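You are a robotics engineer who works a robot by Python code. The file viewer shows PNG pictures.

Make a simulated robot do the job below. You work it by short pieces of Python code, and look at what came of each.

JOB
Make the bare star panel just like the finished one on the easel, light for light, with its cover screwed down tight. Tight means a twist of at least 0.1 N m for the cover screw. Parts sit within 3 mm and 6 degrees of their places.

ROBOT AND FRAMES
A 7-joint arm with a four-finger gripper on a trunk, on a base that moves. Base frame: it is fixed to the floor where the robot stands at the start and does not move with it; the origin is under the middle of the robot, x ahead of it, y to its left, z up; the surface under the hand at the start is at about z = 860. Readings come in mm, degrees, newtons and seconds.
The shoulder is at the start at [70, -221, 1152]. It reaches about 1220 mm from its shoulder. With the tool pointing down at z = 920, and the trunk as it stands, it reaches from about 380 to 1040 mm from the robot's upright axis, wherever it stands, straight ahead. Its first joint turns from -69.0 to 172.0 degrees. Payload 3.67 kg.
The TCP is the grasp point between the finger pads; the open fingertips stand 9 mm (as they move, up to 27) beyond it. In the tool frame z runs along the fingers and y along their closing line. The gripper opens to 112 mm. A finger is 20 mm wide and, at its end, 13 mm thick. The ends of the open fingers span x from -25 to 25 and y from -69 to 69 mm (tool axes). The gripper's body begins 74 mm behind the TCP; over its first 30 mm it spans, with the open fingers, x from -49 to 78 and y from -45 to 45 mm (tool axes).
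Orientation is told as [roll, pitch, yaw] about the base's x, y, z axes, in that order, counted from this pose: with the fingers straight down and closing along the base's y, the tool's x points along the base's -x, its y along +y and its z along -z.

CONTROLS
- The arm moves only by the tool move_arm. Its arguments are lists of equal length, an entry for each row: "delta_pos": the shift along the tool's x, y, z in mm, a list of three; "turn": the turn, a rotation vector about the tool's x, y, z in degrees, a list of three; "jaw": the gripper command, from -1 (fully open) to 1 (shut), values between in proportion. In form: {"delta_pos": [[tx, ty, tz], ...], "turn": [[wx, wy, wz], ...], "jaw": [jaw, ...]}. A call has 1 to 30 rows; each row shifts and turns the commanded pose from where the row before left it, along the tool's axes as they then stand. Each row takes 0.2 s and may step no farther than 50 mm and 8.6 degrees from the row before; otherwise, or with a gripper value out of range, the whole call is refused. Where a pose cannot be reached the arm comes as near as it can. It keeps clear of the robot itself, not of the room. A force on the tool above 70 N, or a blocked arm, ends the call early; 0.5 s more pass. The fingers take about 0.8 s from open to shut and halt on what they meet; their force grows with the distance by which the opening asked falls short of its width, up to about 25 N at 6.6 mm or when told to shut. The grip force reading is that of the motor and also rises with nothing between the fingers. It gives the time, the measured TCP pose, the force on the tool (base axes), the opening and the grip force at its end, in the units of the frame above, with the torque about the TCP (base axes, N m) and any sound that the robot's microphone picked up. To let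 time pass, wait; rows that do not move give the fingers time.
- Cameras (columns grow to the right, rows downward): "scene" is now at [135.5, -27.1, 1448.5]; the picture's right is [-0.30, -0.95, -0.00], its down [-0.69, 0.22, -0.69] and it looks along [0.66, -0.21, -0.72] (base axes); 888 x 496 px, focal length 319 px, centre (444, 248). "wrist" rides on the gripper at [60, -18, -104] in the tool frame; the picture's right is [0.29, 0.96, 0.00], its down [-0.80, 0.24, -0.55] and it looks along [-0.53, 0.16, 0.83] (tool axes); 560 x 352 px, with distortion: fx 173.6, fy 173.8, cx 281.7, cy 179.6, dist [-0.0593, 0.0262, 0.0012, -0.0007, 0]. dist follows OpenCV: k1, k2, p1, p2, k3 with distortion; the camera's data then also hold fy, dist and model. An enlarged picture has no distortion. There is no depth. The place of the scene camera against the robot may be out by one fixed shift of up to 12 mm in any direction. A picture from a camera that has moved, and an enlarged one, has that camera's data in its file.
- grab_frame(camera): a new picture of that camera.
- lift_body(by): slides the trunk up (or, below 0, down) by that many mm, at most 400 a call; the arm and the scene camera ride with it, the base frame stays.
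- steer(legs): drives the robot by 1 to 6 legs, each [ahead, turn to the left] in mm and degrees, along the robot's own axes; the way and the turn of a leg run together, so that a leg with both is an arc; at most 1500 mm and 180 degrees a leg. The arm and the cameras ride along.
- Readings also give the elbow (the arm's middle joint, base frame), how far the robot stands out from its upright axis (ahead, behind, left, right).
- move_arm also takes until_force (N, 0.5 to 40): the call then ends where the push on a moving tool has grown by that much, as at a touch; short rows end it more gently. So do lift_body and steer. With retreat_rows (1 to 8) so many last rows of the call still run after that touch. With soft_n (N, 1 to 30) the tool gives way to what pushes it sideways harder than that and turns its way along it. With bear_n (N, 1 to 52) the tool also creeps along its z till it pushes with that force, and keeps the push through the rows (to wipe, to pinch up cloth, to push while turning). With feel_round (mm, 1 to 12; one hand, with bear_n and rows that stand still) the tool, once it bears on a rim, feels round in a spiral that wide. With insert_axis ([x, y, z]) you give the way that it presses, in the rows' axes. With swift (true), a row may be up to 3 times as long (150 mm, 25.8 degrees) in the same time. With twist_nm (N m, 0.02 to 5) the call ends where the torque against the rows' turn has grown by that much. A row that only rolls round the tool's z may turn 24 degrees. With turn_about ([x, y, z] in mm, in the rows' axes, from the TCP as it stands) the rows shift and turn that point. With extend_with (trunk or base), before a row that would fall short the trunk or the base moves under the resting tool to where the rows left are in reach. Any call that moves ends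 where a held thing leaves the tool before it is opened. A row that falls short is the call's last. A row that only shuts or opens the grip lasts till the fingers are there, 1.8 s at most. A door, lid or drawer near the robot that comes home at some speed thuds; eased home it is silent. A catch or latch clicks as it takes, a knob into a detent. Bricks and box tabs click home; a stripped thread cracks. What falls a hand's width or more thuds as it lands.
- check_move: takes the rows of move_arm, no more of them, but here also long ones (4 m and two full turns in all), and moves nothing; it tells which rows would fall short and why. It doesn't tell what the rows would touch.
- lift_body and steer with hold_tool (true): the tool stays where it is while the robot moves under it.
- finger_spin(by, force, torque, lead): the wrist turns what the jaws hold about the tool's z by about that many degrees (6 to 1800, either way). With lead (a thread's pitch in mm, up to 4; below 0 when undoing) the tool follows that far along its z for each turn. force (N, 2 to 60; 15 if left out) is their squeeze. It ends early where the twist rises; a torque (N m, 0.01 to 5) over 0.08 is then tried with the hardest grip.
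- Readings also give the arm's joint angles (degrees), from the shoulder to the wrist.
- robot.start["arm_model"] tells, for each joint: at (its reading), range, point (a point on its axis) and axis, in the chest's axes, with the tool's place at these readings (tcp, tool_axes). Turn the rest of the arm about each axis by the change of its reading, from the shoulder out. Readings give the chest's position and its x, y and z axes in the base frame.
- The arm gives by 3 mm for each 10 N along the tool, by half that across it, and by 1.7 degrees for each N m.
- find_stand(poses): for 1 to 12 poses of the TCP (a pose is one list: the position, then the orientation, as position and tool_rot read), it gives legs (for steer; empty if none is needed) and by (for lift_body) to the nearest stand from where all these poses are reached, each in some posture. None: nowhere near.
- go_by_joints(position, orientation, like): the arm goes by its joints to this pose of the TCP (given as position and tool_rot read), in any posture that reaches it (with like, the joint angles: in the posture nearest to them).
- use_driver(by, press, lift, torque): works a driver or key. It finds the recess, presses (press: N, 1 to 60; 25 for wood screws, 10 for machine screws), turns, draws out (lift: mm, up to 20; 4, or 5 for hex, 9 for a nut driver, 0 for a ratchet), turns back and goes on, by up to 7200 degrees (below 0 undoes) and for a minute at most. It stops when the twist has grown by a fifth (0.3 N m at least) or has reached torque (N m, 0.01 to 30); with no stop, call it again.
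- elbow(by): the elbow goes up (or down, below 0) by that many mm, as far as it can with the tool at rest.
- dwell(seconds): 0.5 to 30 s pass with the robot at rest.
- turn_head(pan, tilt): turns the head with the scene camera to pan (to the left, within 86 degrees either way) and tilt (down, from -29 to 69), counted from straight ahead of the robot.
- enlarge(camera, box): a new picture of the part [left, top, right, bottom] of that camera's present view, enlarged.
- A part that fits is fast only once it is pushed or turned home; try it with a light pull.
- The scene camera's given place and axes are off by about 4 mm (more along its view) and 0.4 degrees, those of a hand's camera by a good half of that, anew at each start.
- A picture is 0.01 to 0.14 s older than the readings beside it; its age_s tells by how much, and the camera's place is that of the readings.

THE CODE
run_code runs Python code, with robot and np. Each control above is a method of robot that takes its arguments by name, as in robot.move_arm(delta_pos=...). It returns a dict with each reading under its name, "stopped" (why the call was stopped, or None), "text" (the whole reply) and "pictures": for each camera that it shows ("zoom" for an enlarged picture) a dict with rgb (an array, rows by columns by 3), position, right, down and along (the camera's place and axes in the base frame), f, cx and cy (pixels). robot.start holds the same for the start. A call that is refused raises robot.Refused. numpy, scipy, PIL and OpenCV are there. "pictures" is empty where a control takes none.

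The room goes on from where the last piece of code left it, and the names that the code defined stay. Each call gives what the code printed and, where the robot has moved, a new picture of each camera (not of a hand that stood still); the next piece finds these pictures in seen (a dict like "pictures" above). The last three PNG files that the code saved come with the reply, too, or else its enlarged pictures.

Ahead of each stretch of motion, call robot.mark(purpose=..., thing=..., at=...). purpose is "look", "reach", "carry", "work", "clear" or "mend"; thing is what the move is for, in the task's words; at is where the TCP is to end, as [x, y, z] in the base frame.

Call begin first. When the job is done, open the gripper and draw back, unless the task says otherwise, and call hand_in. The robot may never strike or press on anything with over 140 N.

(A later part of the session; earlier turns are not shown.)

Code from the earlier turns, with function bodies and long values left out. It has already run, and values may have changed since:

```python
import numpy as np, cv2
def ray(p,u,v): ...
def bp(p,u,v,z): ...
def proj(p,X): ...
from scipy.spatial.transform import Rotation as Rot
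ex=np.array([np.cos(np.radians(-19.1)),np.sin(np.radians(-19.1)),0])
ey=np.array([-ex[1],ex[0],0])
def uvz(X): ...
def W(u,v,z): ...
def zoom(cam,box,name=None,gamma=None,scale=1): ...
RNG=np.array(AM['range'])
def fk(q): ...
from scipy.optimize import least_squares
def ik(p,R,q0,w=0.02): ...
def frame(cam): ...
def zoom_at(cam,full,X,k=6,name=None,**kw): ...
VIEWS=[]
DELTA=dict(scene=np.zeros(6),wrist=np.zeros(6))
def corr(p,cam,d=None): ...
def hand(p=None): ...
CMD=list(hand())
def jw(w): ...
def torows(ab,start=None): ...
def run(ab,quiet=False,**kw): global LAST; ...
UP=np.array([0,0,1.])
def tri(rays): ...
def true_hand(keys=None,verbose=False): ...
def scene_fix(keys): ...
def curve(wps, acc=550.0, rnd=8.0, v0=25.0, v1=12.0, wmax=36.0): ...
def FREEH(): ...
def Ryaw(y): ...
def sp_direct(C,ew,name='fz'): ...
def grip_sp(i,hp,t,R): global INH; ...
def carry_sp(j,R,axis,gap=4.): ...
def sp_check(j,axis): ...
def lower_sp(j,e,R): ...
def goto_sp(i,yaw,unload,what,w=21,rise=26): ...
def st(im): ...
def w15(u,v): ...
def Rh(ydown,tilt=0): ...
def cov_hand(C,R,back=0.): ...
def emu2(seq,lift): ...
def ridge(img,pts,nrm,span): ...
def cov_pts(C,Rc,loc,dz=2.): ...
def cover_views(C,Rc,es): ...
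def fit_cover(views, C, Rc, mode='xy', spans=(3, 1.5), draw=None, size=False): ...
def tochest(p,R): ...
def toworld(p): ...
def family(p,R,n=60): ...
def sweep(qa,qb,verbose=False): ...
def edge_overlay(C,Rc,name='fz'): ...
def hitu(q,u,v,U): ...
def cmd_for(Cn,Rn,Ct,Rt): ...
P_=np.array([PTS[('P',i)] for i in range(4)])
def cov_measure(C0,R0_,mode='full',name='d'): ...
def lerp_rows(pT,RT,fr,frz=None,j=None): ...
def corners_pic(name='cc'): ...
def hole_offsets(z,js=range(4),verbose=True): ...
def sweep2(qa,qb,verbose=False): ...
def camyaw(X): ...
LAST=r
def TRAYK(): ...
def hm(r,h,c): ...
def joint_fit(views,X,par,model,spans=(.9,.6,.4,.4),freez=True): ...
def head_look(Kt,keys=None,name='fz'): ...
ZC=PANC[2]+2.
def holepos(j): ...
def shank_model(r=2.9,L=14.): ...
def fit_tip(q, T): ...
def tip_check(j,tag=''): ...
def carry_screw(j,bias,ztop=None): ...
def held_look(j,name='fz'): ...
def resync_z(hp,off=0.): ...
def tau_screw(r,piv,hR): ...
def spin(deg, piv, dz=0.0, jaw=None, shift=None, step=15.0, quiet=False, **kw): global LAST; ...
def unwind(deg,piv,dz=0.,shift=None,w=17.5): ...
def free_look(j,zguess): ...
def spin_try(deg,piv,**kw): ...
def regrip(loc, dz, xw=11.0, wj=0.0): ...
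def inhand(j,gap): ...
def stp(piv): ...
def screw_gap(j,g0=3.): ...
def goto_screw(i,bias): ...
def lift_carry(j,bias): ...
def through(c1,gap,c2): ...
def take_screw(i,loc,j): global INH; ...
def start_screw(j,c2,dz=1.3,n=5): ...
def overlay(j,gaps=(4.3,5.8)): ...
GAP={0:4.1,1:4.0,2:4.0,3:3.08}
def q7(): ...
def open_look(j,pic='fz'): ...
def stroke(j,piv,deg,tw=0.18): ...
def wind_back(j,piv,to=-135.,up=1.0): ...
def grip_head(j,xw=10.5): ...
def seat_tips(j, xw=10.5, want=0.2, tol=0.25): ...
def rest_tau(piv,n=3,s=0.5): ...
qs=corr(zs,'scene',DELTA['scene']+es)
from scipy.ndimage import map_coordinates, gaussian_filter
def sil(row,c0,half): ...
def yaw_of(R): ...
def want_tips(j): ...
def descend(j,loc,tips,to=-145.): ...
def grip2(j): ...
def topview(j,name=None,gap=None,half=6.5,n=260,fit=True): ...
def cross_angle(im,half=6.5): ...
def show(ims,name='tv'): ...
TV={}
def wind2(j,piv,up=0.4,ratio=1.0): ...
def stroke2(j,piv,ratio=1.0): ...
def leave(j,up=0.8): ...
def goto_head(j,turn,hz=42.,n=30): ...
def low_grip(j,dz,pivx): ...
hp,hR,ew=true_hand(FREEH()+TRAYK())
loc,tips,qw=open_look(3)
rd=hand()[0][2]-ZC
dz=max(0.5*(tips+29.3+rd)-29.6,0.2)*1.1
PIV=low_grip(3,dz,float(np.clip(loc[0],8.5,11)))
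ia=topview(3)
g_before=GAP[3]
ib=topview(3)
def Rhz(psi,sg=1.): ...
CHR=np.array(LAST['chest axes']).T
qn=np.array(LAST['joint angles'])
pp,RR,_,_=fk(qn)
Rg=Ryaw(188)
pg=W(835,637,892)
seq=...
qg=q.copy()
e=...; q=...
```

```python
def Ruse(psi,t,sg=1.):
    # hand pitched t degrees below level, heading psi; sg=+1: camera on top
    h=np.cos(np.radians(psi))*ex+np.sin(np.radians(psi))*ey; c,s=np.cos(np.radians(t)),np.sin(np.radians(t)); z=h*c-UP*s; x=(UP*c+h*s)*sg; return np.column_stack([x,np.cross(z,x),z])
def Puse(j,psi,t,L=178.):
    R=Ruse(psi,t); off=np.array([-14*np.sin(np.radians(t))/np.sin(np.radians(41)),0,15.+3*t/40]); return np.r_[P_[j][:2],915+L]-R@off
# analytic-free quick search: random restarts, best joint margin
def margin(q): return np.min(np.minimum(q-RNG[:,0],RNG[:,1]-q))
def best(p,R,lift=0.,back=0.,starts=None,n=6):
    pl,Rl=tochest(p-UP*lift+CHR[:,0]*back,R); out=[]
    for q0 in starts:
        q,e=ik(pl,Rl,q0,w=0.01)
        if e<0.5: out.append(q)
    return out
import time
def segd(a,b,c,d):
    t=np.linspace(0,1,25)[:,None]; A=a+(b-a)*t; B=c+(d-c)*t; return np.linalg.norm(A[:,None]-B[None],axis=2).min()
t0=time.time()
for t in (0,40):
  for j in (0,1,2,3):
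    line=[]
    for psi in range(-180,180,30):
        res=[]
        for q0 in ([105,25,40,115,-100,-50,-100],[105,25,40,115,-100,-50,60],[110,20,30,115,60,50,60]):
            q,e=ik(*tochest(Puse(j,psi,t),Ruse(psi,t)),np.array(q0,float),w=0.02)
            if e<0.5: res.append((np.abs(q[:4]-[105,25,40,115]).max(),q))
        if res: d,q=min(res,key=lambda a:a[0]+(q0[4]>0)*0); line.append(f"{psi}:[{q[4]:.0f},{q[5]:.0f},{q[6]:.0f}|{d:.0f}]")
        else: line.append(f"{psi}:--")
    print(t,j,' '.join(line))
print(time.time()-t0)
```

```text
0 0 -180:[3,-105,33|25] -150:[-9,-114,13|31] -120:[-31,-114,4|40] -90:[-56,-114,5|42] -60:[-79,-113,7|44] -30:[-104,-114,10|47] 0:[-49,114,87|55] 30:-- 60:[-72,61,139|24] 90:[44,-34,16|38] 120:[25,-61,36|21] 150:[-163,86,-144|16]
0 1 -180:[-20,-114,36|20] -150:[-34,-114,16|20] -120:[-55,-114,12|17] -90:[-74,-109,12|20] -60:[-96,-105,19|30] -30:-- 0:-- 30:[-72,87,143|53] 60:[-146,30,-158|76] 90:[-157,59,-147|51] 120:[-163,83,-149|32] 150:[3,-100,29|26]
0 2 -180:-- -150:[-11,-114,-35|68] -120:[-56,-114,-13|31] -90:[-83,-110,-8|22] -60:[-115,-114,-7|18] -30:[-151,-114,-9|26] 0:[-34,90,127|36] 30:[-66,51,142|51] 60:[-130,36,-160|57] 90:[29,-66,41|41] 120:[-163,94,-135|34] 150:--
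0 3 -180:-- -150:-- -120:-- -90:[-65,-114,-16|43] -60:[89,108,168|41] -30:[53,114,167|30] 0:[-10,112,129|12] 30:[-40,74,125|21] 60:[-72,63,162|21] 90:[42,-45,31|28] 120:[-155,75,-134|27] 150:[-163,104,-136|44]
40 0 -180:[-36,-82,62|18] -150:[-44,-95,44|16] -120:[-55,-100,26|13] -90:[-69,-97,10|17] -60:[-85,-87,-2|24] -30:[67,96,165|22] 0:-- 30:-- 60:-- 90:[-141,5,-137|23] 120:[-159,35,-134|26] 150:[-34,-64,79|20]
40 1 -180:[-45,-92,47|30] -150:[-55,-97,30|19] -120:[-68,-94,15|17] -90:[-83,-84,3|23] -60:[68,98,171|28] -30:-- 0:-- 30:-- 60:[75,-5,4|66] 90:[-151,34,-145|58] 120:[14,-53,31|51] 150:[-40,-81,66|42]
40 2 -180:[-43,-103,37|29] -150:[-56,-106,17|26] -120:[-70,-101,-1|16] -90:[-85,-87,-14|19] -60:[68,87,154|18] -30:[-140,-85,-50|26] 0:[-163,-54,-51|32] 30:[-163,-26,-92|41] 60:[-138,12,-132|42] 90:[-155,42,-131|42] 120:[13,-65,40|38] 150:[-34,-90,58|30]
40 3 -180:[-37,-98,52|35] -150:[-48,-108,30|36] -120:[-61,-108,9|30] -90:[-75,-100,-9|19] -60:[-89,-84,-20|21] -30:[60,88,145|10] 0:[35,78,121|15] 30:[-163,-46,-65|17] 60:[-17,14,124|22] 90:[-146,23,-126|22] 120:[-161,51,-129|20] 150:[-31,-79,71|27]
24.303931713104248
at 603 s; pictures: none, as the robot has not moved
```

```python
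DA=8.0; dback=np.cos(np.radians(DA))*ex+np.sin(np.radians(DA))*ey   # from the tip toward the handle's end
def Rpick(t):
    c,s=np.cos(np.radians(t)),np.sin(np.radians(t)); z=-UP*c-dback*s; x=dback*c-UP*s; return np.column_stack([x,np.cross(z,x),z])
print(np.abs(Rpick(0)-Ryaw(188)).max())
def ikm(p,R,q0,lift=0.):
    pl,Rl=tochest(p-UP*lift,R); return ik(pl,Rl,np.array(q0,float),w=0.02)
for t in (20,28):
    pg=W(848,639,860+25*np.sin(np.radians(t))+29*np.cos(np.radians(t))+1.5)
    for lift in (0,-100,-150,-200,-250):
        q,e=ikm(pg,Rpick(t),[83,-7,65,59,-83,-66,-114],lift); print(t,lift,q.round(0),round(e,1),uvz(toworld(fk(q)[2][3])+UP*lift).round(0))
for lift in (0,-180):
  for j in (3,0,1,2):
    line=[]; q=np.array([105,10,40,110,-70,-95,0.])
    for psi in (-45,-60,-90,-120,-150,-180,-210,-240):
        q,e=ikm(Puse(j,psi,30),Ruse(psi,30),q,lift); line.append(f"{psi}:[{q[1]:.0f},{q[4]:.0f},{q[5]:.0f},{q[6]:.0f}|{e:.0f}]")
    print(lift,j,' '.join(line))
```

```text
1.1102230246251565e-16
20 0 [  76.  -15.   73.   32.  -71.  -85. -134.] 0.0 [ 641.  289. 1253.]
20 -100 [  84.  -10.   75.   43.  -68.  -88. -128.] 0.0 [ 670.  256. 1216.]
20 -150 [  87.   -9.   76.   45.  -66.  -90. -127.] 0.0 [ 677.  246. 1196.]
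20 -200 [  90.   -8.   78.   47.  -65.  -93. -125.] 0.0 [ 680.  240. 1174.]
20 -250 [  93.   -8.   79.   48.  -64.  -95. -124.] 0.0 [ 681.  236. 1151.]
28 0 [  72.  -22.   88.   13.  -82.  -97. -144.] 5.0 [ 597.  347. 1230.]
28 -100 [  81.  -15.   77.   30.  -65.  -97. -135.] 0.0 [ 649.  293. 1196.]
28 -150 [  85.  -13.   79.   35.  -64.  -99. -132.] 0.0 [ 660.  278. 1176.]
28 -200 [  88.  -12.   80.   37.  -62. -101. -130.] 0.0 [ 667.  269. 1154.]
28 -250 [  91.  -11.   81.   39.  -61. -103. -128.] 0.0 [ 670.  265. 1131.]
0 3 -45:[1,-104,-88,-20|0] -60:[1,-92,-94,-17|0] -90:[1,-72,-103,-10|0] -120:[4,-53,-110,3|0] -150:[9,-33,-110,19|0] -180:[17,-16,-100,37|0] -210:[27,-3,-81,50|0] -240:[37,7,-55,59|0]
0 0 -45:[-2,-98,-98,-2|0] -60:[-1,-86,-100,1|0] -90:[2,-66,-103,10|0] -120:[7,-48,-102,21|0] -150:[15,-32,-96,34|0] -180:[25,-19,-83,46|0] -210:[35,-9,-64,56|0] -240:[47,-1,-38,64|0]
0 1 -45:[37,-129,-114,-16|31] -60:[36,-115,-114,-6|0] -90:[36,-90,-114,8|0] -120:[39,-70,-112,20|0] -150:[45,-53,-108,33|0] -180:[54,-40,-99,46|0] -210:[65,-31,-85,60|0] -240:[80,-31,-68,77|0]
0 2 -45:[19,-124,-80,-17|0] -60:[18,-109,-84,-16|0] -90:[19,-84,-93,-12|0] -120:[21,-64,-101,-5|0] -150:[25,-44,-105,7|0] -180:[32,-25,-103,23|0] -210:[40,-10,-92,38|0] -240:[51,1,-72,51|0]
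-180 3 -45:[9,-97,-93,-33|0] -60:[6,-86,-99,-29|0] -90:[4,-66,-110,-18|0] -120:[1,-42,-114,-7|0] -150:[-0,-16,-114,6|0] -180:[5,5,-108,24|0] -210:[11,22,-93,38|0] -240:[16,39,-72,45|0]
-180 0 -45:[8,-87,-103,-17|0] -60:[7,-77,-106,-11|0] -90:[6,-56,-109,1|0] -120:[8,-37,-109,14|0] -150:[13,-19,-104,28|0] -180:[20,-3,-92,41|0] -210:[28,9,-74,51|0] -240:[36,21,-50,58|0]
-180 1 -45:[44,-108,-114,-35|60] -60:[39,-98,-114,-21|18] -90:[34,-76,-114,-4|0] -120:[35,-56,-114,10|0] -150:[38,-38,-111,24|0] -180:[44,-23,-103,39|0] -210:[52,-12,-90,54|0] -240:[58,-3,-71,65|0]
-180 2 -45:[27,-113,-81,-36|0] -60:[23,-100,-87,-32|0] -90:[20,-77,-98,-24|0] -120:[19,-57,-108,-13|0] -150:[21,-36,-113,1|0] -180:[25,-15,-111,18|0] -210:[31,3,-101,35|0] -240:[37,18,-82,47|0]
at 603 s; pictures: none, as the robot has not moved
```

```python
TV[3]=leave(3,1.0); show([TV[1],TV[2],TV[3]])
TG=20.
pg=W(848,639,860+25*np.sin(np.radians(TG))+29*np.cos(np.radians(TG))+1.5)
y0=yaw_of(CMD[1]); print(y0,uvz(CMD[0]),q7())
def Rmix(y,t): return Ryaw(y)@Rot.from_rotvec([0,np.radians(t),0]).as_matrix()
print(np.abs(Rmix(188,-20)-Rpick(20)).max(),np.abs(Rmix(188,20)-Rpick(20)).max())
plook=pg+UP*95+dback*0
n=30; rows=[]; s=CMD[0].copy(); wt=np.r_[0.45,np.ones(n-2),0.6]; cw=np.cumsum(wt)/wt.sum(); sm=lambda a:(lambda b:b*b*(3-2*b))(np.clip(a,0,1))
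for k in range(n):
    t=(k+1)/n; a=sm((t-0.1)/0.9); su=uvz(s); eu=uvz(plook)
    p=W(su[0]+(eu[0]-su[0])*sm((t-0.45)/0.55),su[1]+(eu[1]-su[1])*a,su[2]+(eu[2]+8-su[2])*sm(t/0.35)-8*sm((t-0.6)/0.4))
    rows.append((p,Rmix(y0+244*cw[k],-12*sm((t-0.4)/0.6)),jw(17.5+(58-17.5)*sm((t-0.3)/0.6))))
tr=torows(rows); print(np.linalg.norm(tr['turn'],axis=1).max(),np.linalg.norm(tr['delta_pos'],axis=1).max())
print(robot.check_move(**tr)['text'])
sub=rows[2::3]+[(pg+UP*40,Rpick(TG),0),(pg,Rpick(TG),0)]
print(robot.check_move(**torows(sub))['text'])
ROWS=rows
```

```text
-79.05182372500913 [792.128 261.194 942.961] 157.2
3.3306690738754696e-16 0.6840402866513373
8.458040192521977 21.19530794399695
every row is in reach
every row is in reach
at 604 s; pictures: scene, wrist, tv.png
```

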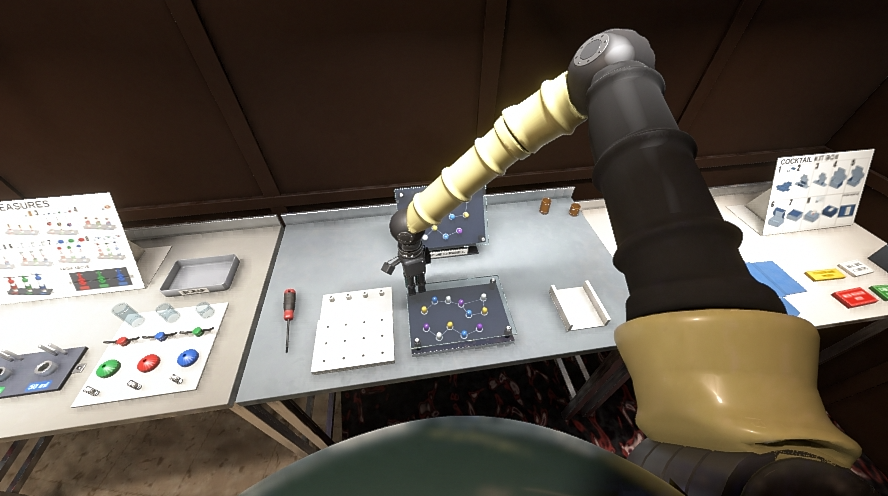

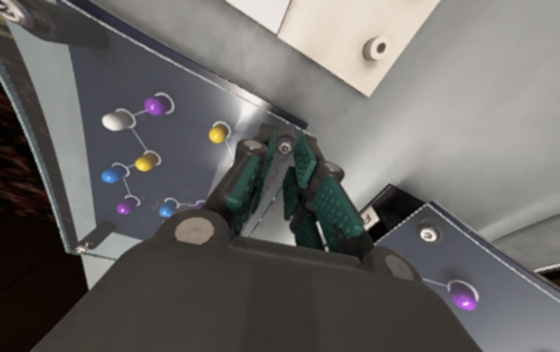

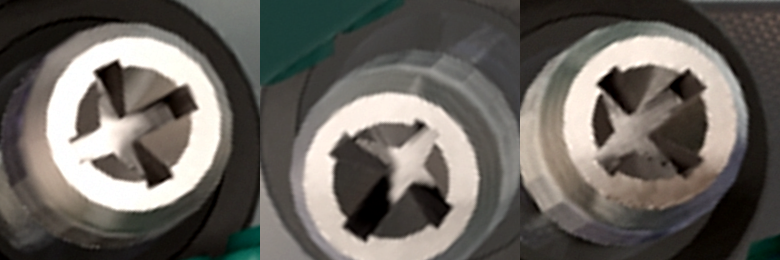

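```python
def chain(poses): return robot.check_move(**torows([(p,R,0.5) for p,R in poses]))['text']
pre=[(p,R) for p,R,_ in ROWS[5::6]]+[(pg,Rpick(TG)),(pg+UP*120,Rpick(TG))]
for tt in (20,26):
  for j,psis in ((3,(-90,-45,-135)),(0,(-90,-45,-135)),(0,(-120,-180)),(1,(-150,-200,-240)),(1,(-90,-60,-130)),(2,(-90,-45,-135))):
    print(tt,j,psis,chain(pre+[(Puse(j,psis[0],tt)+UP*60,Ruse(psis[0],tt))]+[(Puse(j,ps,tt),Ruse(ps,tt)) for ps in psis])[:260])
```

```text
20 3 (-90, -45, -135) every row is in reach
20 0 (-90, -45, -135) every row is in reach
20 0 (-120, -180) every row is in reach
20 1 (-150, -200, -240) every row is in reach
20 1 (-90, -60, -130) every row is in reach
20 2 (-90, -45, -135) every row is in reach
26 3 (-90, -45, -135) every row is in reach
26 0 (-90, -45, -135) every row is in reach
26 0 (-120, -180) every row is in reach
26 1 (-150, -200, -240) every row is in reach
26 1 (-90, -60, -130) every row is in reach
26 2 (-90, -45, -135) every row is in reach
at 604 s; pictures: scene, wrist
```

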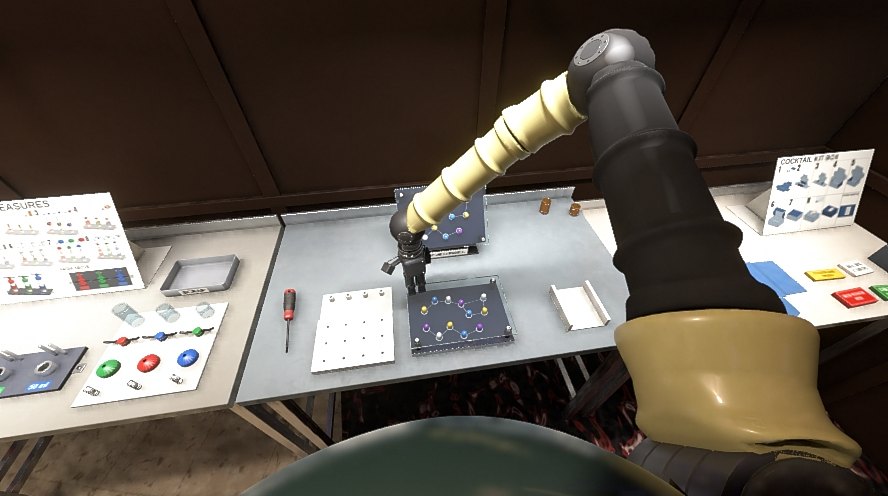

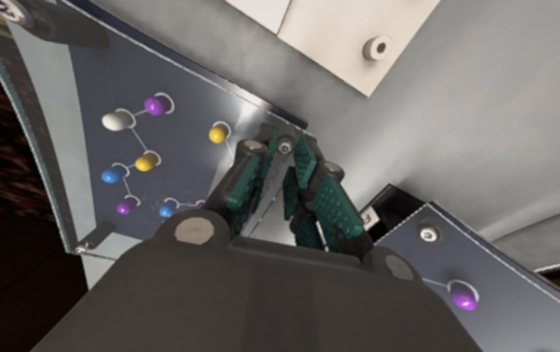

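```python
QS_DRIVER0=qs
robot.mark(purpose='reach',thing='screwdriver',at=[float(x) for x in pg])
r=run(ROWS); print(r['joint angles'])
hp,hR,ew=true_hand(FREEH()+TRAYK(),verbose=True); print(list(VIEWS[-1]['obs']))
fw=corr(frame('wrist'),'wrist',DELTA['wrist']+ew)
za=zoom_at('wrist',fw,W(765,628,872),2.2,'dw',gamma=0.8,scale=1.5); zb=zoom_at('wrist',fw,W(670,616,868),14,'dt',gamma=0.6,scale=1.5)
```

```text
t=610.3 uvz=[847.51 636.54 995.65] err=[-0.49 -2.46  3.35] rot=[0.24 0.22 0.15] F=[-0.4 -0.1  0. ] T=[ 0.03  0.02 -0.02] w=58.2 g=0.0 stop=None
    ["joints allow a turn about the tool's z of: [290.0, -70.0]"]
[87.2, -4.7, 71.5, 55.8, -69.3, -74.9, -99.9]
pnp n 6 rms 0.033 shift [ 0.601 -0.07  -0.889]
[('T', 1), ('T', 2), ('T', 3), ('T', 6), ('T', 7), ('T', 10)]
at 610 s; pictures: scene, wrist, dw.png, dt.png
```

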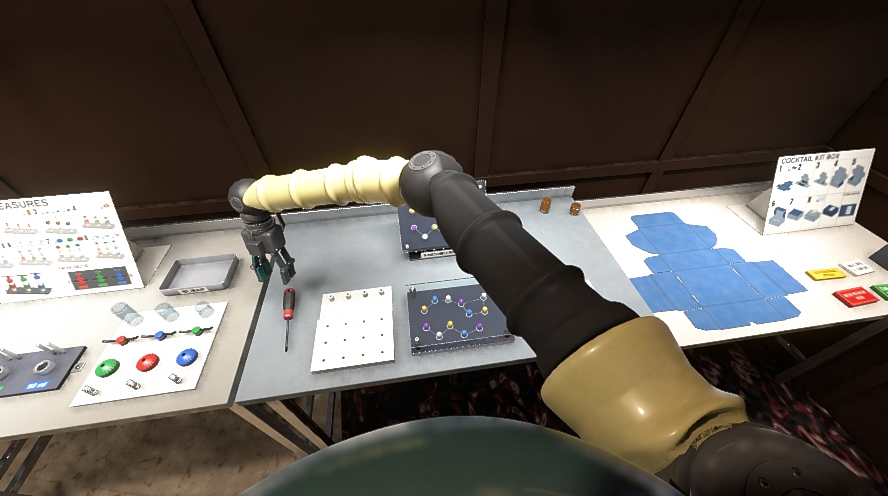

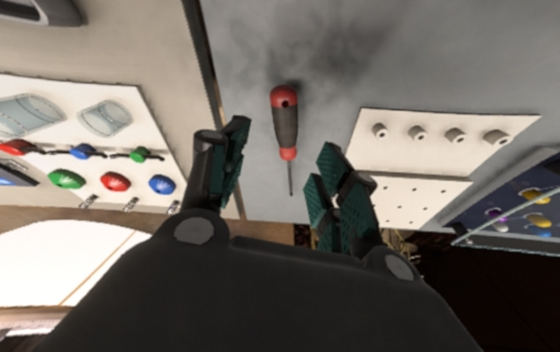

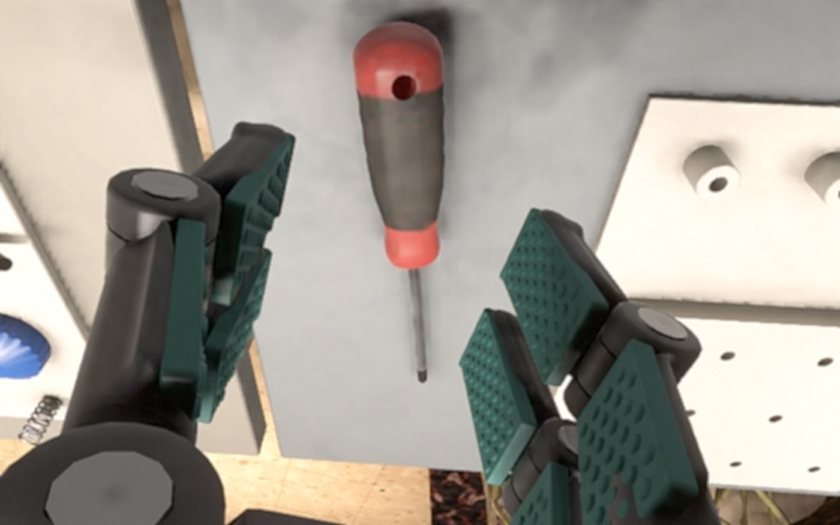

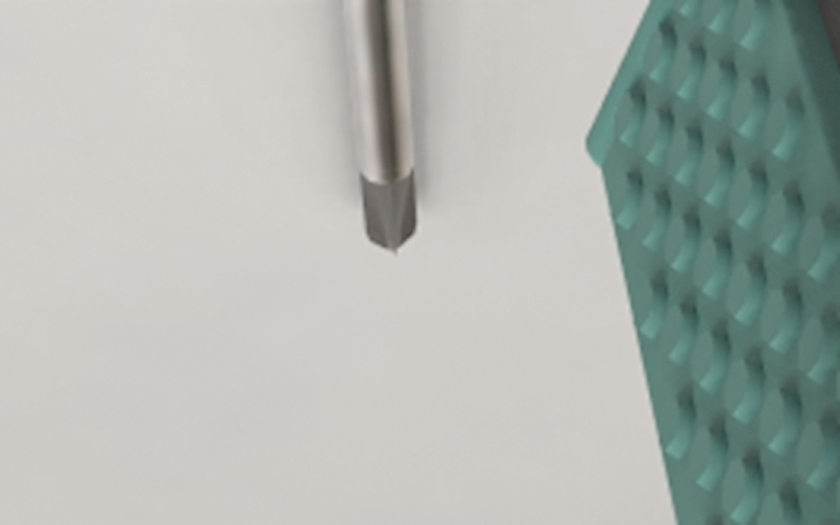

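```python
es=scene_fix(FREEH()+TRAYK()); fs=corr(frame('scene'),'scene',DELTA['scene']+es); print(es.round(2))
zt=zoom_at('scene',fs,W(670,616,868),22,'st',gamma=0.6); qt=corr(zt,'scene',DELTA['scene']+es)
zh=zoom_at('scene',fs,W(815,635,876),10,'sh',gamma=0.7); qh=corr(zh,'scene',DELTA['scene']+es)
qb=corr(zb,'wrist',DELTA['wrist']+ew)
zw=zoom_at('wrist',fw,W(815,635,876),4,'wh',gamma=0.8,scale=1.5); qwh=corr(zw,'wrist',DELTA['wrist']+ew)
```

```text
[-0.15  0.12  3.32  0.03 -0.13 -0.26]
at 610 s; pictures: st.png, sh.png, wh.png
```

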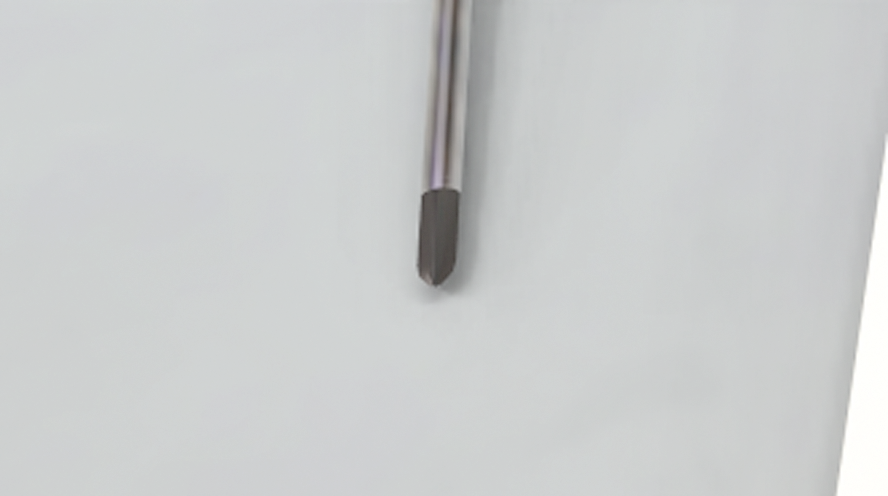

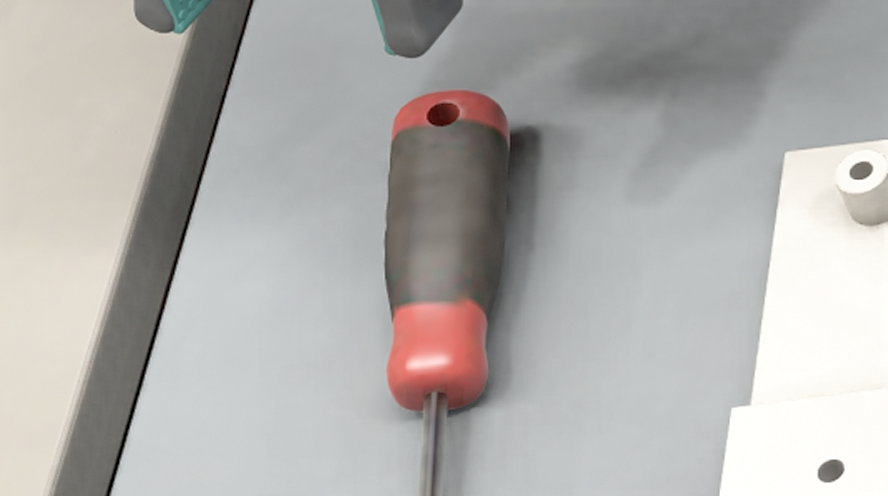

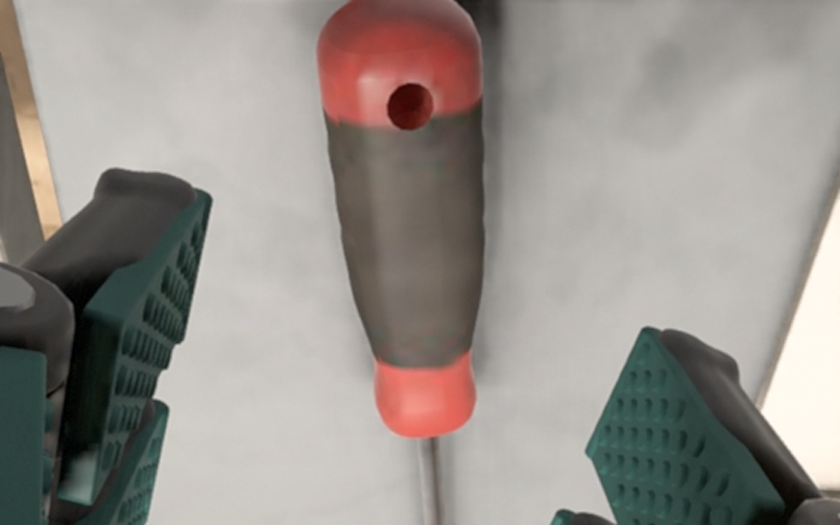

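```python
def px15(a,b): return (a+0.5)/1.5-0.5,(b+0.5)/1.5-0.5
pairs={'band':((qt,(441.5,195)),(qb,px15(387.5,171.5))),
       'bandtop':((qt,(436,188.5)),(qb,px15(391,184))),
       'ridge_end':((qt,(431.5,262)),(qb,px15(395.5,253))),
       'hole':((qh,(443,114)),(qwh,px15(410,106))),
       'frontring':((qh,(440,322)),(qwh,px15(423,354))),
       'rearring':((qh,(451,141)),(qwh,px15(403,103)))}
XP={}
for k,((a,pa),(b,pb)) in pairs.items():
    X,rs=tri([ray(a,*pa),ray(b,*pb)]); XP[k]=X; print(k,uvz(X).round(1),rs)
print('cams',uvz(qt['position']).round(0),uvz(qb['position']).round(0))
for z in (861,863,865): print('tip at z',z,uvz(bp(qt,436,287,z)).round(1))
# silhouette centre lines in both views -> two planes -> the axis
def centre_plane(q,im,rows,c0f,half,sc=1.):
    g_=gaussian_filter(im.astype(float),(0.8,0.8,0)); D=[];Wd=[]
    for row in rows:
        c0=int(c0f(row)); ln=g_[row,c0-half:c0+half]; d=np.linalg.norm(np.diff(ln,axis=0),axis=1); m=half-int(half*0.45)
        def pk(i): return i+0.5+0.5*(d[i-1]-d[i+1])/(d[i-1]-2*d[i]+d[i+1])
        a=pk(1+np.argmax(d[1:m])); b=pk(len(d)-m+np.argmax(d[len(d)-m:-1])); d1=ray(q,c0-half+a,row)[1]; d2=ray(q,c0-half+b,row)[1]
        D.append((d1+d2)/np.linalg.norm(d1+d2)); Wd.append(np.linalg.norm(d1-d2))
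    return np.array(D),np.array(Wd)
D,Wd=centre_plane(qh,zh['rgb'],range(150,290,12),lambda r:449-(r-150)*0.05,72)
for d,w in zip(D,Wd): X=qh['position']+d*(877-qh['position'][2])/d[2]; print('s',uvz(X).round(1),round(w*np.linalg.norm(X-qh['position']),1))
D2,Wd2=centre_plane(qwh,zw['rgb'],range(40,215,14),lambda r:267+(r-40)*0.075,64)
for d,w in zip(D2,Wd2): X=qwh['position']+d*(877-qwh['position'][2])/d[2]; print('w',uvz(X).round(1),round(w*np.linalg.norm(X-qwh['position']),1))
```

```text
band [681.6 620.1 864.8] [0.35, 0.35]
bandtop [681.8 620.  866.9] [0.04, 0.04]
ridge_end [668.9 618.6 866. ] [0.07, 0.07]
hole [855.6 638.5 888.1] [0.31, 0.31]
frontring [790.5 632.6 873.4] [0.2, 0.2]
rearring [852.6 639.6 878.4] [0.35, 0.35]
cams [ 223.  255. 1668.] [ 932.  633. 1082.]
tip at z 861 [666.9 619.1 861. ]
tip at z 863 [665.8 618.2 863. ]
tip at z 865 [664.7 617.3 865. ]
s [850.4 639.5 877. ] 32.5
s [845.9 639.  877. ] 32.2
s [841.4 638.5 877. ] 32.4
s [837.2 640.4 877. ] 27.4
s [832.4 637.1 877. ] 31.8
s [827.8 635.4 877. ] 34.2
s [823.5 635.6 877. ] 32.1
s [819.2 635.1 877. ] 32.2
s [814.8 634.5 877. ] 31.9
s [810.5 633.8 877. ] 31.5
s [806.2 633.3 877. ] 30.8
s [802.  632.6 877. ] 30.1
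w [860.  641.4 877. ] 31.2
w [856.  640.9 877. ] 31.4
w [852.  640.3 877. ] 32.0
w [847.9 639.8 877. ] 31.6
w [843.6 639.2 877. ] 32.0
w [839.2 638.8 877. ] 31.7
w [834.7 638.1 877. ] 31.5
w [830.  637.6 877. ] 31.7
w [825.2 636.9 877. ] 31.3
w [820.2 636.5 877. ] 31.2
w [815.  635.8 877. ] 30.6
w [809.7 635.2 877. ] 29.7
w [804.2 634.7 877. ] 27.8
at 610 s; pictures: none, as the robot has not moved
```

```python
DA=6.6; dback=np.cos(np.radians(DA))*ex+np.sin(np.radians(DA))*ey
PG=W(841.5,638.9,897.4); RG=Rpick(TG)
BIAS=hp-CMD[0]; print(uvz(BIAS))
rows=curve([(PG+UP*45-BIAS+dback*2,RG,jw(55),110.),(PG+UP*10-BIAS,RG,jw(52),70.)],rnd=6.,wmax=34.)
print(len(rows)); r=run(rows); print(r['joint angles'])
hp,hR,ew=true_hand(FREEH()+TRAYK(),verbose=True); print(list(VIEWS[-1]['obs']),'true-target',uvz(hp-PG).round(2),np.degrees(Rot.from_matrix(RG.T@hR).as_rotvec()).round(2))
A0=W(852.6,640.0,877.6); AD=W(681.6,620.1,864.6)-A0; AD/=np.linalg.norm(AD)
print('axis in hand',(hR.T@(A0-hp)).round(1),(hR.T@AD).round(3))
fw=corr(frame('wrist'),'wrist',DELTA['wrist']+ew); za=zoom_at('wrist',fw,W(830,636,876),2.5,'dw',gamma=0.7,scale=1.5)
```

```text
[ 0.107 -2.525  2.463]
7
t=612.1 uvz=[841.85 638.95 907.36] err=[ 0.46 -2.48  2.42] rot=[ 0.49 -0.15 -0.06] F=[ 0.6 -0.4  0.8] T=[0.02 0.01 0.  ] w=52.9 g=0.1 stop=None
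    ["joints allow a turn about the tool's z of: [310.0, -40.0]"]
[77.9, -12.7, 71.1, 36.6, -68.1, -83.1, -131.0]
pnp n 5 rms 0.108 shift [-1.573  0.589 -0.357]
[('G', 9), ('G', 7), ('G', 6), ('T', 3), ('T', 4)] true-target [-1.22  0.64  9.6 ] [ 0.35  0.26 -0.34]
axis in hand [21.5  1.2 23.5] [-0.913 -0.002  0.408]
at 612 s; pictures: scene, wrist, dw.png
```

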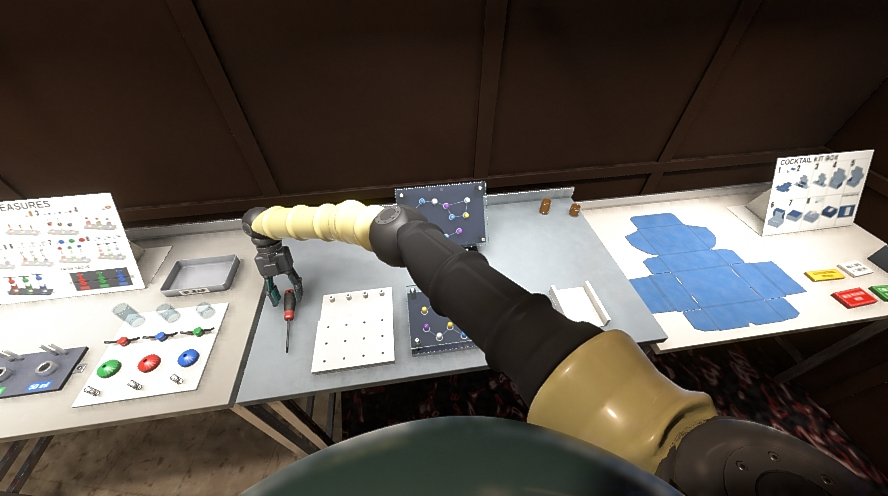

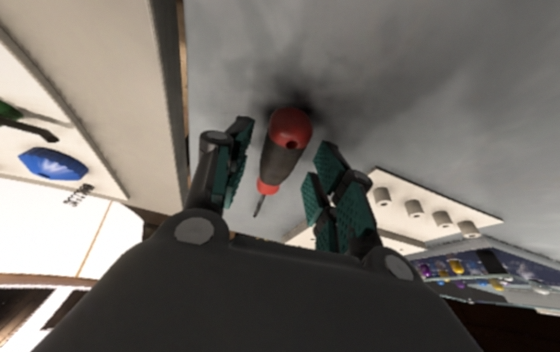

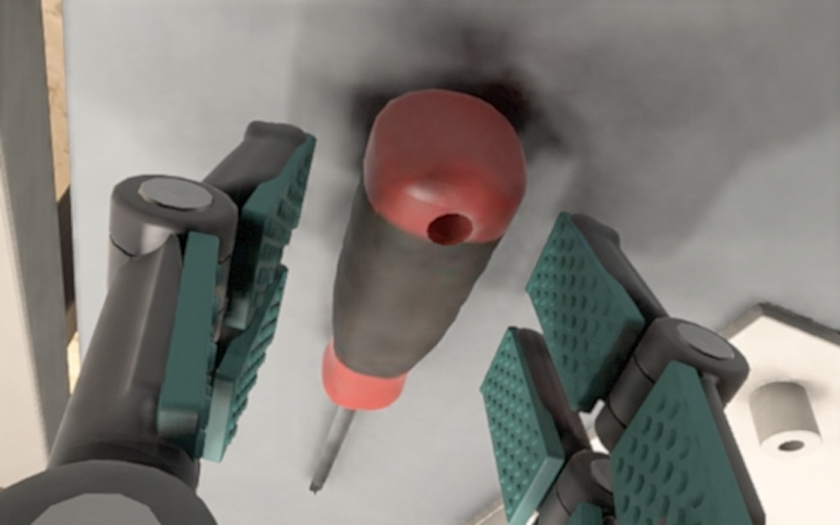

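```python
p=CMD[0]-UP*9.7+RG@np.array([0,0.7,0])+dback*0.5
s=CMD[0].copy()
r=run([(s+(p-s)*0.45,RG,jw(48)),(s+(p-s)*0.85,RG,jw(43)),(p,RG,jw(39))],quiet=True); print(r['wrist_force'])
r=run([(p,RG,1.0)])
hp,hR,ew=true_hand(FREEH()+TRAYK(),verbose=True); HP_GRIP,HR_GRIP=hand(); CMD_GRIP=[CMD[0].copy(),CMD[1].copy()]; print(uvz(hp-PG).round(2),uvz(HP_GRIP-PG).round(2))
fw=corr(frame('wrist'),'wrist'); za=zoom_at('wrist',fw,W(830,636,876),2.5,'dw',gamma=0.7,scale=1.5)
es=scene_fix(FREEH()+TRAYK()); fs=corr(frame('scene'),'scene',DELTA['scene']+es); zh=zoom_at('scene',fs,W(790,632,876),6,'sh',gamma=0.7)
```

```text
[-0.4, -0.3, 0.0]
t=613.7 uvz=[840.82 638.78 896.5 ] err=[-1.15 -2.01  1.26] rot=[ 0.52 -0.11 -0.14] F=[-0.7 -0.2 -0.3] T=[ 0.   -0.03  0.01] w=33.5 g=24.6 stop=None
    ['mean force: [-0.12, 0.39, -0.2]', "joints allow a turn about the tool's z of: [310.0, -40.0]"]
pnp n 0 rms 0 shift [-0. -0. -0.]
[-0.68 -0.12 -0.9 ] [-0.68 -0.12 -0.9 ]
at 614 s; pictures: scene, wrist, dw.png, sh.png
```

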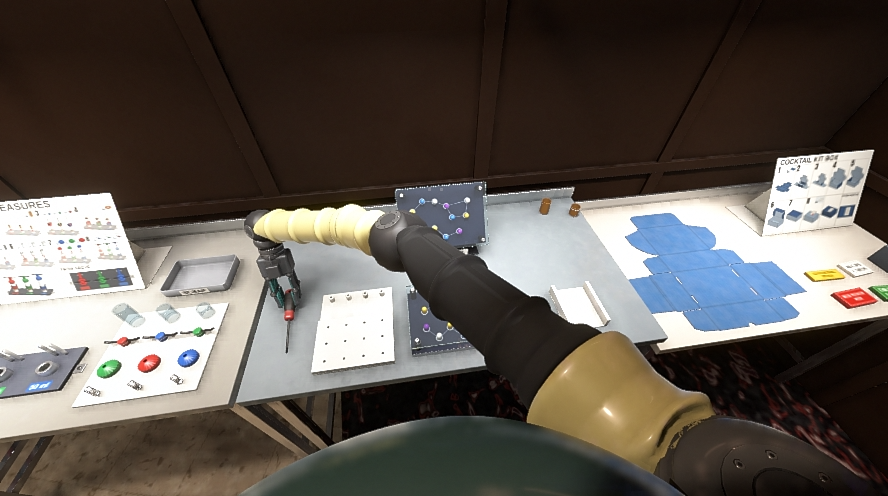

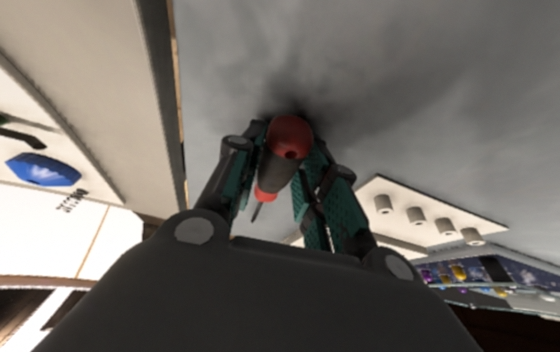

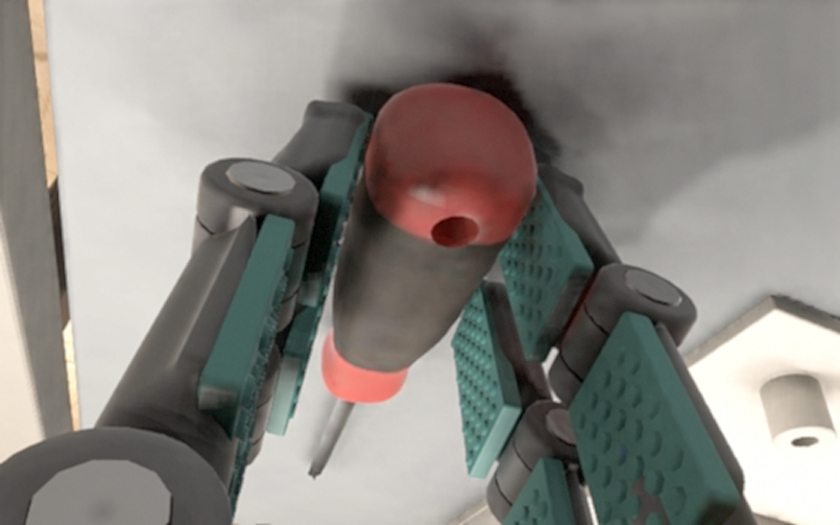

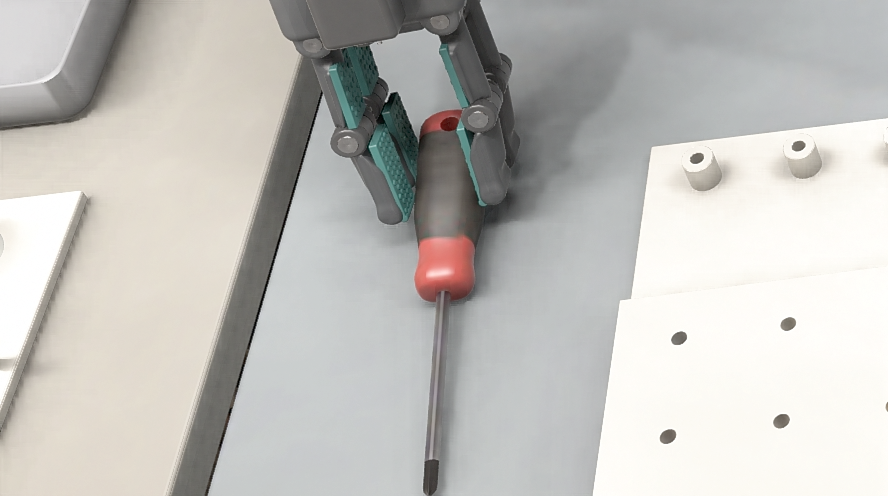

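```python
zt=zoom_at('scene',fs,W(670,616,866),22,'st',gamma=0.6); qt=corr(zt,'scene',DELTA['scene']+es)
zb=zoom_at('wrist',fw,W(672,618,864),16,'dt',gamma=0.55,scale=1.5); qb=corr(zb,'wrist')
# cross of screw 0 from the earlier enlarged picture
z0=zoom('wrist',[276,143,298,163]); q0_=corr(z0,'wrist'); hp,hR=hand(); Rc=Ryaw(-67.6)@hR.T
def dirw(a,b): d=Rc@ray(q0_,a,b)[1]; return d/-d[2]*130
for a,b in (((248,54),(267,135)),((213,104),(303,87))):
    d=uvz(dirw(*a)-dirw(*b)); print('cross0',np.degrees(np.arctan2(d[1],d[0]))%90,np.linalg.norm(d[:2]))
ze=zoom('scene',[380,175,500,270],'se',gamma=0.8)
```

```text
cross0 52.391207964301145 6.1156136298273855
cross0 50.670457773825206 6.33882964215764
at 614 s; pictures: st.png, dt.png, se.png
```

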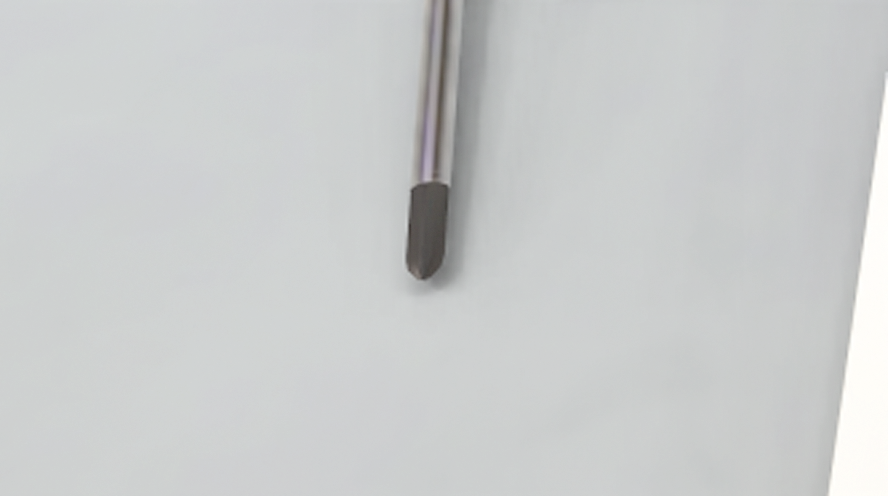

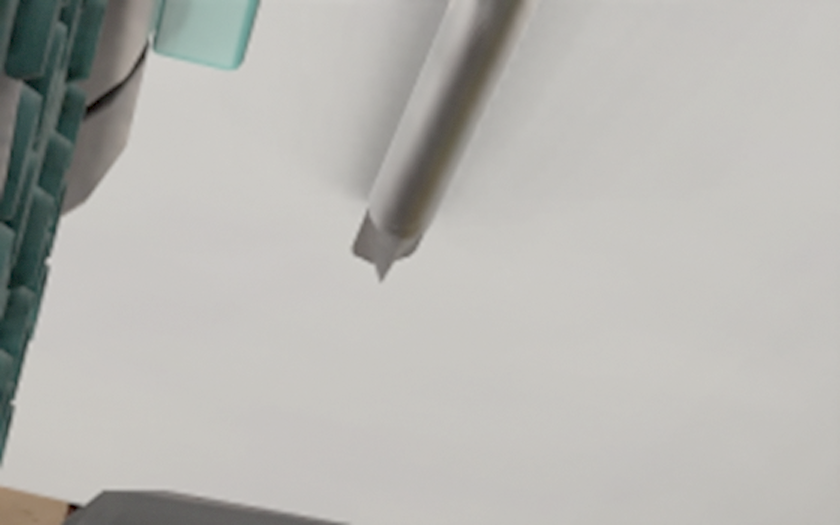

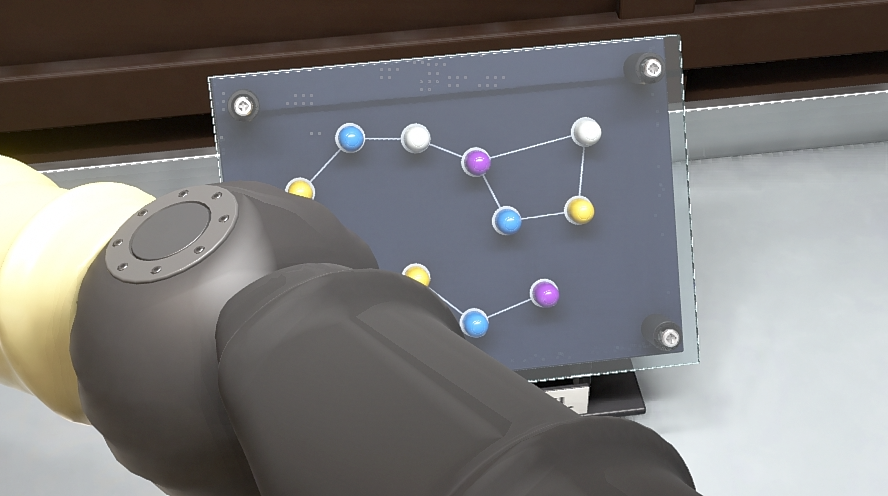

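```python
hp,hR=hand()
Xb,rs=tri([ray(qt,430,188.5),ray(qb,*px15(396,222))]); print('band',uvz(Xb).round(2),rs,'in hand',(hR.T@(Xb-hp)).round(2))
BAND_H=hR.T@(Xb-hp)
# handle centre is between the pads
Hc=hR.T@(A0-hp); print('handle pt',Hc.round(2)); Hc[1]=0.1
DH=(BAND_H-Hc)/np.linalg.norm(BAND_H-Hc); print('axis',DH.round(3),np.degrees(np.arcsin(DH[2])))
d=hR@DH; Xt,rs=tri([ray(qt,423,280),(Xb,d)]); print('tip from band',np.linalg.norm(Xt-Xb),rs)
TIP_H=BAND_H+DH*np.linalg.norm(Xt-Xb); print(TIP_H.round(2))
up_=hR@np.array([-DH[2],0,DH[0]]); side=np.cross(d,up_)
for s_ in (11,12,13):
  for ro in (-10,0,10):
    pts=[Xb+d*s_+2.9*(np.cos(np.radians(ro+a))*up_+np.sin(np.radians(ro+a))*side) for a in (0,90,-90)]
    print(s_,ro,((proj(qb,np.array(pts))+0.5)*1.5-0.5).round(0).tolist())
qe=corr(ze,'scene',DELTA['scene']+es); rr=[ray(qe,*a) for a in ((243,105),(652,68),(670,337))]
def fe(t):
    X=[o+d_*k for (o,d_),k in zip(rr,t)]; return [np.linalg.norm(X[0]-X[1])-244,np.linalg.norm(X[1]-X[2])-164,(X[0]-X[1])@(X[2]-X[1])/200,(X[0][2]-X[1][2])]
s=least_squares(fe,[1000,1030,1050]); print(s.fun.round(1),[uvz(o+d_*k).round(0) for (o,d_),k in zip(rr,s.x)])
```

```text
band [682.03 621.97 864.8 ] [0.91, 0.91] in hand [-139.45   -0.89   83.99]
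handle pt [17.55  0.28 13.76]
axis [-0.913 -0.006  0.408] 24.099177194728036
tip from band 16.107839600550975 [0.35, 0.35]
[-154.15   -0.98   90.57]
11 -10 [[388.0, 290.0], [357.0, 257.0], [421.0, 259.0]]
11 0 [[383.0, 289.0], [358.0, 252.0], [421.0, 265.0]]
11 10 [[377.0, 288.0], [360.0, 247.0], [419.0, 270.0]]
12 -10 [[387.0, 293.0], [356.0, 261.0], [420.0, 263.0]]
12 0 [[381.0, 292.0], [357.0, 255.0], [419.0, 268.0]]
12 10 [[376.0, 291.0], [358.0, 250.0], [417.0, 273.0]]
13 -10 [[385.0, 296.0], [355.0, 264.0], [418.0, 266.0]]
13 0 [[380.0, 295.0], [355.0, 258.0], [418.0, 271.0]]
13 10 [[375.0, 294.0], [357.0, 253.0], [416.0, 276.0]]
[ 0.2 -0.3 -0.2  0. ] [array([1022.,  273., 1087.]), array([1024.,   29., 1087.]), array([928.,  28., 954.])]
at 614 s; pictures: none, as the robot has not moved
```

```python
def Rdrv(psi):
    w=np.array([0,0,1.]); w=w-DH*(w@DH); w/=np.linalg.norm(w); A=np.column_stack([DH,w,np.cross(DH,w)])
    h=np.cos(np.radians(psi))*ex+np.sin(np.radians(psi))*ey; B=np.column_stack([-UP,h,np.cross(-UP,h)]); return B@A.T
def tipcmd(): return CMD[0]+CMD[1]@TIP_H
CROSS={0:51.5,1:24.,2:-32.,3:41.5}
ZH=ZC+4.0
R0=CMD[1].copy(); R1=Rdrv(-48); rv=Rot.from_matrix(R0.T@R1).as_rotvec(); print(np.degrees(np.linalg.norm(rv)))
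T0=tipcmd(); T1=np.r_[P_[3][:2],ZH+22]-BIAS; n=26; rows=[]
for k in range(1,n+1):
    t=k/n; a=sm((t-0.08)/0.92); b=sm((t-0.2)/0.78)
    T=T0+(T1-T0)*b; T[2]=T0[2]+(962-T0[2])*sm(t/0.45)+(T1[2]-962)*sm((t-0.7)/0.3)
    R=R0@Rot.from_rotvec(rv*a).as_matrix(); rows.append((T-R@TIP_H,R,1.0))
tr=torows(rows); print(np.linalg.norm(tr['turn'],axis=1).max(),np.linalg.norm(tr['delta_pos'],axis=1).max())
for p,R,_ in rows[::3]+rows[-1:]: print('tcp',uvz(p).round(0),'tip',uvz(p+R@TIP_H).round(0),'wrist',uvz(p-R[:,2]*166).round(0),'cam',uvz(p+R@np.array([100,-18,-104])).round(0))
print(robot.check_move(**tr)['text']); ROWS=rows
```

```text
98.65348703352916
6.173708795887291 28.94225610312146
tcp [842. 641. 897.] tip [667. 622. 865.] wrist [ 898.  647. 1053.] cam [969. 674. 961.]
tcp [841. 639. 927.] tip [667. 622. 890.] wrist [ 894.  646. 1084.] cam [967. 670. 993.]
tcp [839. 622. 986.] tip [670. 614. 927.] wrist [ 870.  634. 1148.] cam [ 956.  649. 1067.]
tcp [ 837.  568. 1049.] tip [685. 572. 956.] wrist [ 836.  592. 1214.] cam [ 938.  590. 1152.]
tcp [ 831.  495. 1092.] tip [708. 506. 962.] wrist [ 793.  537. 1247.] cam [ 905.  516. 1215.]
tcp [ 817.  419. 1121.] tip [735. 430. 962.] wrist [ 747.  484. 1256.] cam [ 859.  445. 1257.]
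tcp [ 800.  353. 1136.] tip [761. 357. 961.] wrist [ 710.  441. 1244.] cam [ 812.  389. 1276.]
tcp [ 787.  307. 1128.] tip [781. 300. 950.] wrist [ 687.  411. 1211.] cam [ 776.  353. 1266.]
tcp [ 779.  287. 1116.] tip [791. 273. 938.] wrist [ 677.  399. 1184.] cam [ 757.  340. 1249.]
tcp [ 778.  287. 1114.] tip [791. 273. 937.] wrist [ 676.  400. 1182.] cam [ 755.  340. 1248.]
every row is in reach
at 614 s; pictures: scene, wrist
```

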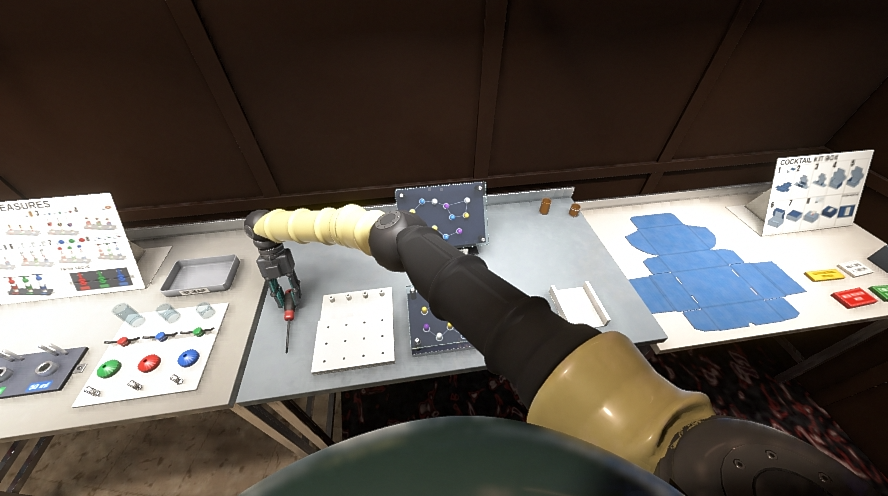

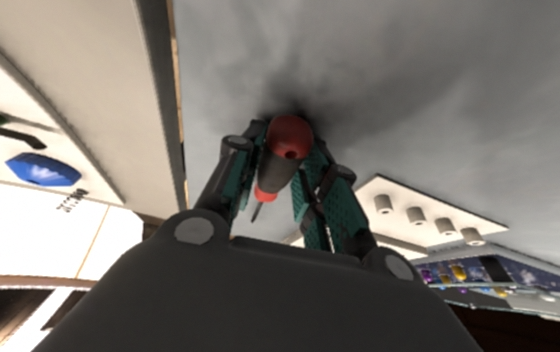

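```python
robot.mark(purpose='carry',thing='screwdriver',at=[float(x) for x in ROWS[-1][0]])
def tipzoom(name=None,k=16):
    hp,hR=hand(); fw=corr(frame('wrist'),'wrist'); z=zoom_at('wrist',fw,hp+hR@(TIP_H-DH*8),k,name,gamma=0.55,scale=1.5); return z
za=tipzoom('t0')
r=run(ROWS[:4]); zb=tipzoom('t1')
def gradim(z): g_=gaussian_filter(z['rgb'].astype(np.float32).mean(2),1.2); return np.hypot(*np.gradient(g_)).astype(np.float32)
A_,B_=gradim(za),gradim(zb); tpl=A_[90:210,215:330]; res=cv2.matchTemplate(B_,tpl,cv2.TM_CCOEFF_NORMED); _,mx,_,ml=cv2.minMaxLoc(res); sh=np.array(ml)-[215,90]; print('tip shift px',sh,round(mx,2))
if np.abs(sh).max()<40 and mx>0.6 and r['gripper_width']>28:
    r=run(ROWS[4:]); print(r['joint angles'])
    tipzoom('t2',10)
```

```text
t=615.0 uvz=[840.89 637.65 929.15] err=[-0.41 -1.07  2.64] rot=[ 0.4  -0.15  0.18] F=[ 0.2 -0.  -0.4] T=[ 0.    0.   -0.02] w=33.5 g=25.0 stop=None
    ["joints allow a turn about the tool's z of: [310.0, -40.0]"]
tip shift px [0 0] 0.91
t=619.8 uvz=[ 774.89  286.6  1115.14] err=[-2.76 -0.81  0.89] rot=[ 0.41  0.23 -0.05] F=[-0.1 -0.7 -0.3] T=[-0.02  0.05 -0.02] w=33.3 g=25.1 stop=None
    ["joints allow a turn about the tool's z of: [190.0, -150.0]"]
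[116.7, 0.3, 39.0, 112.9, -103.8, -96.7, -17.7]
at 620 s; pictures: scene, wrist, t0.png, t1.png, t2.png
```

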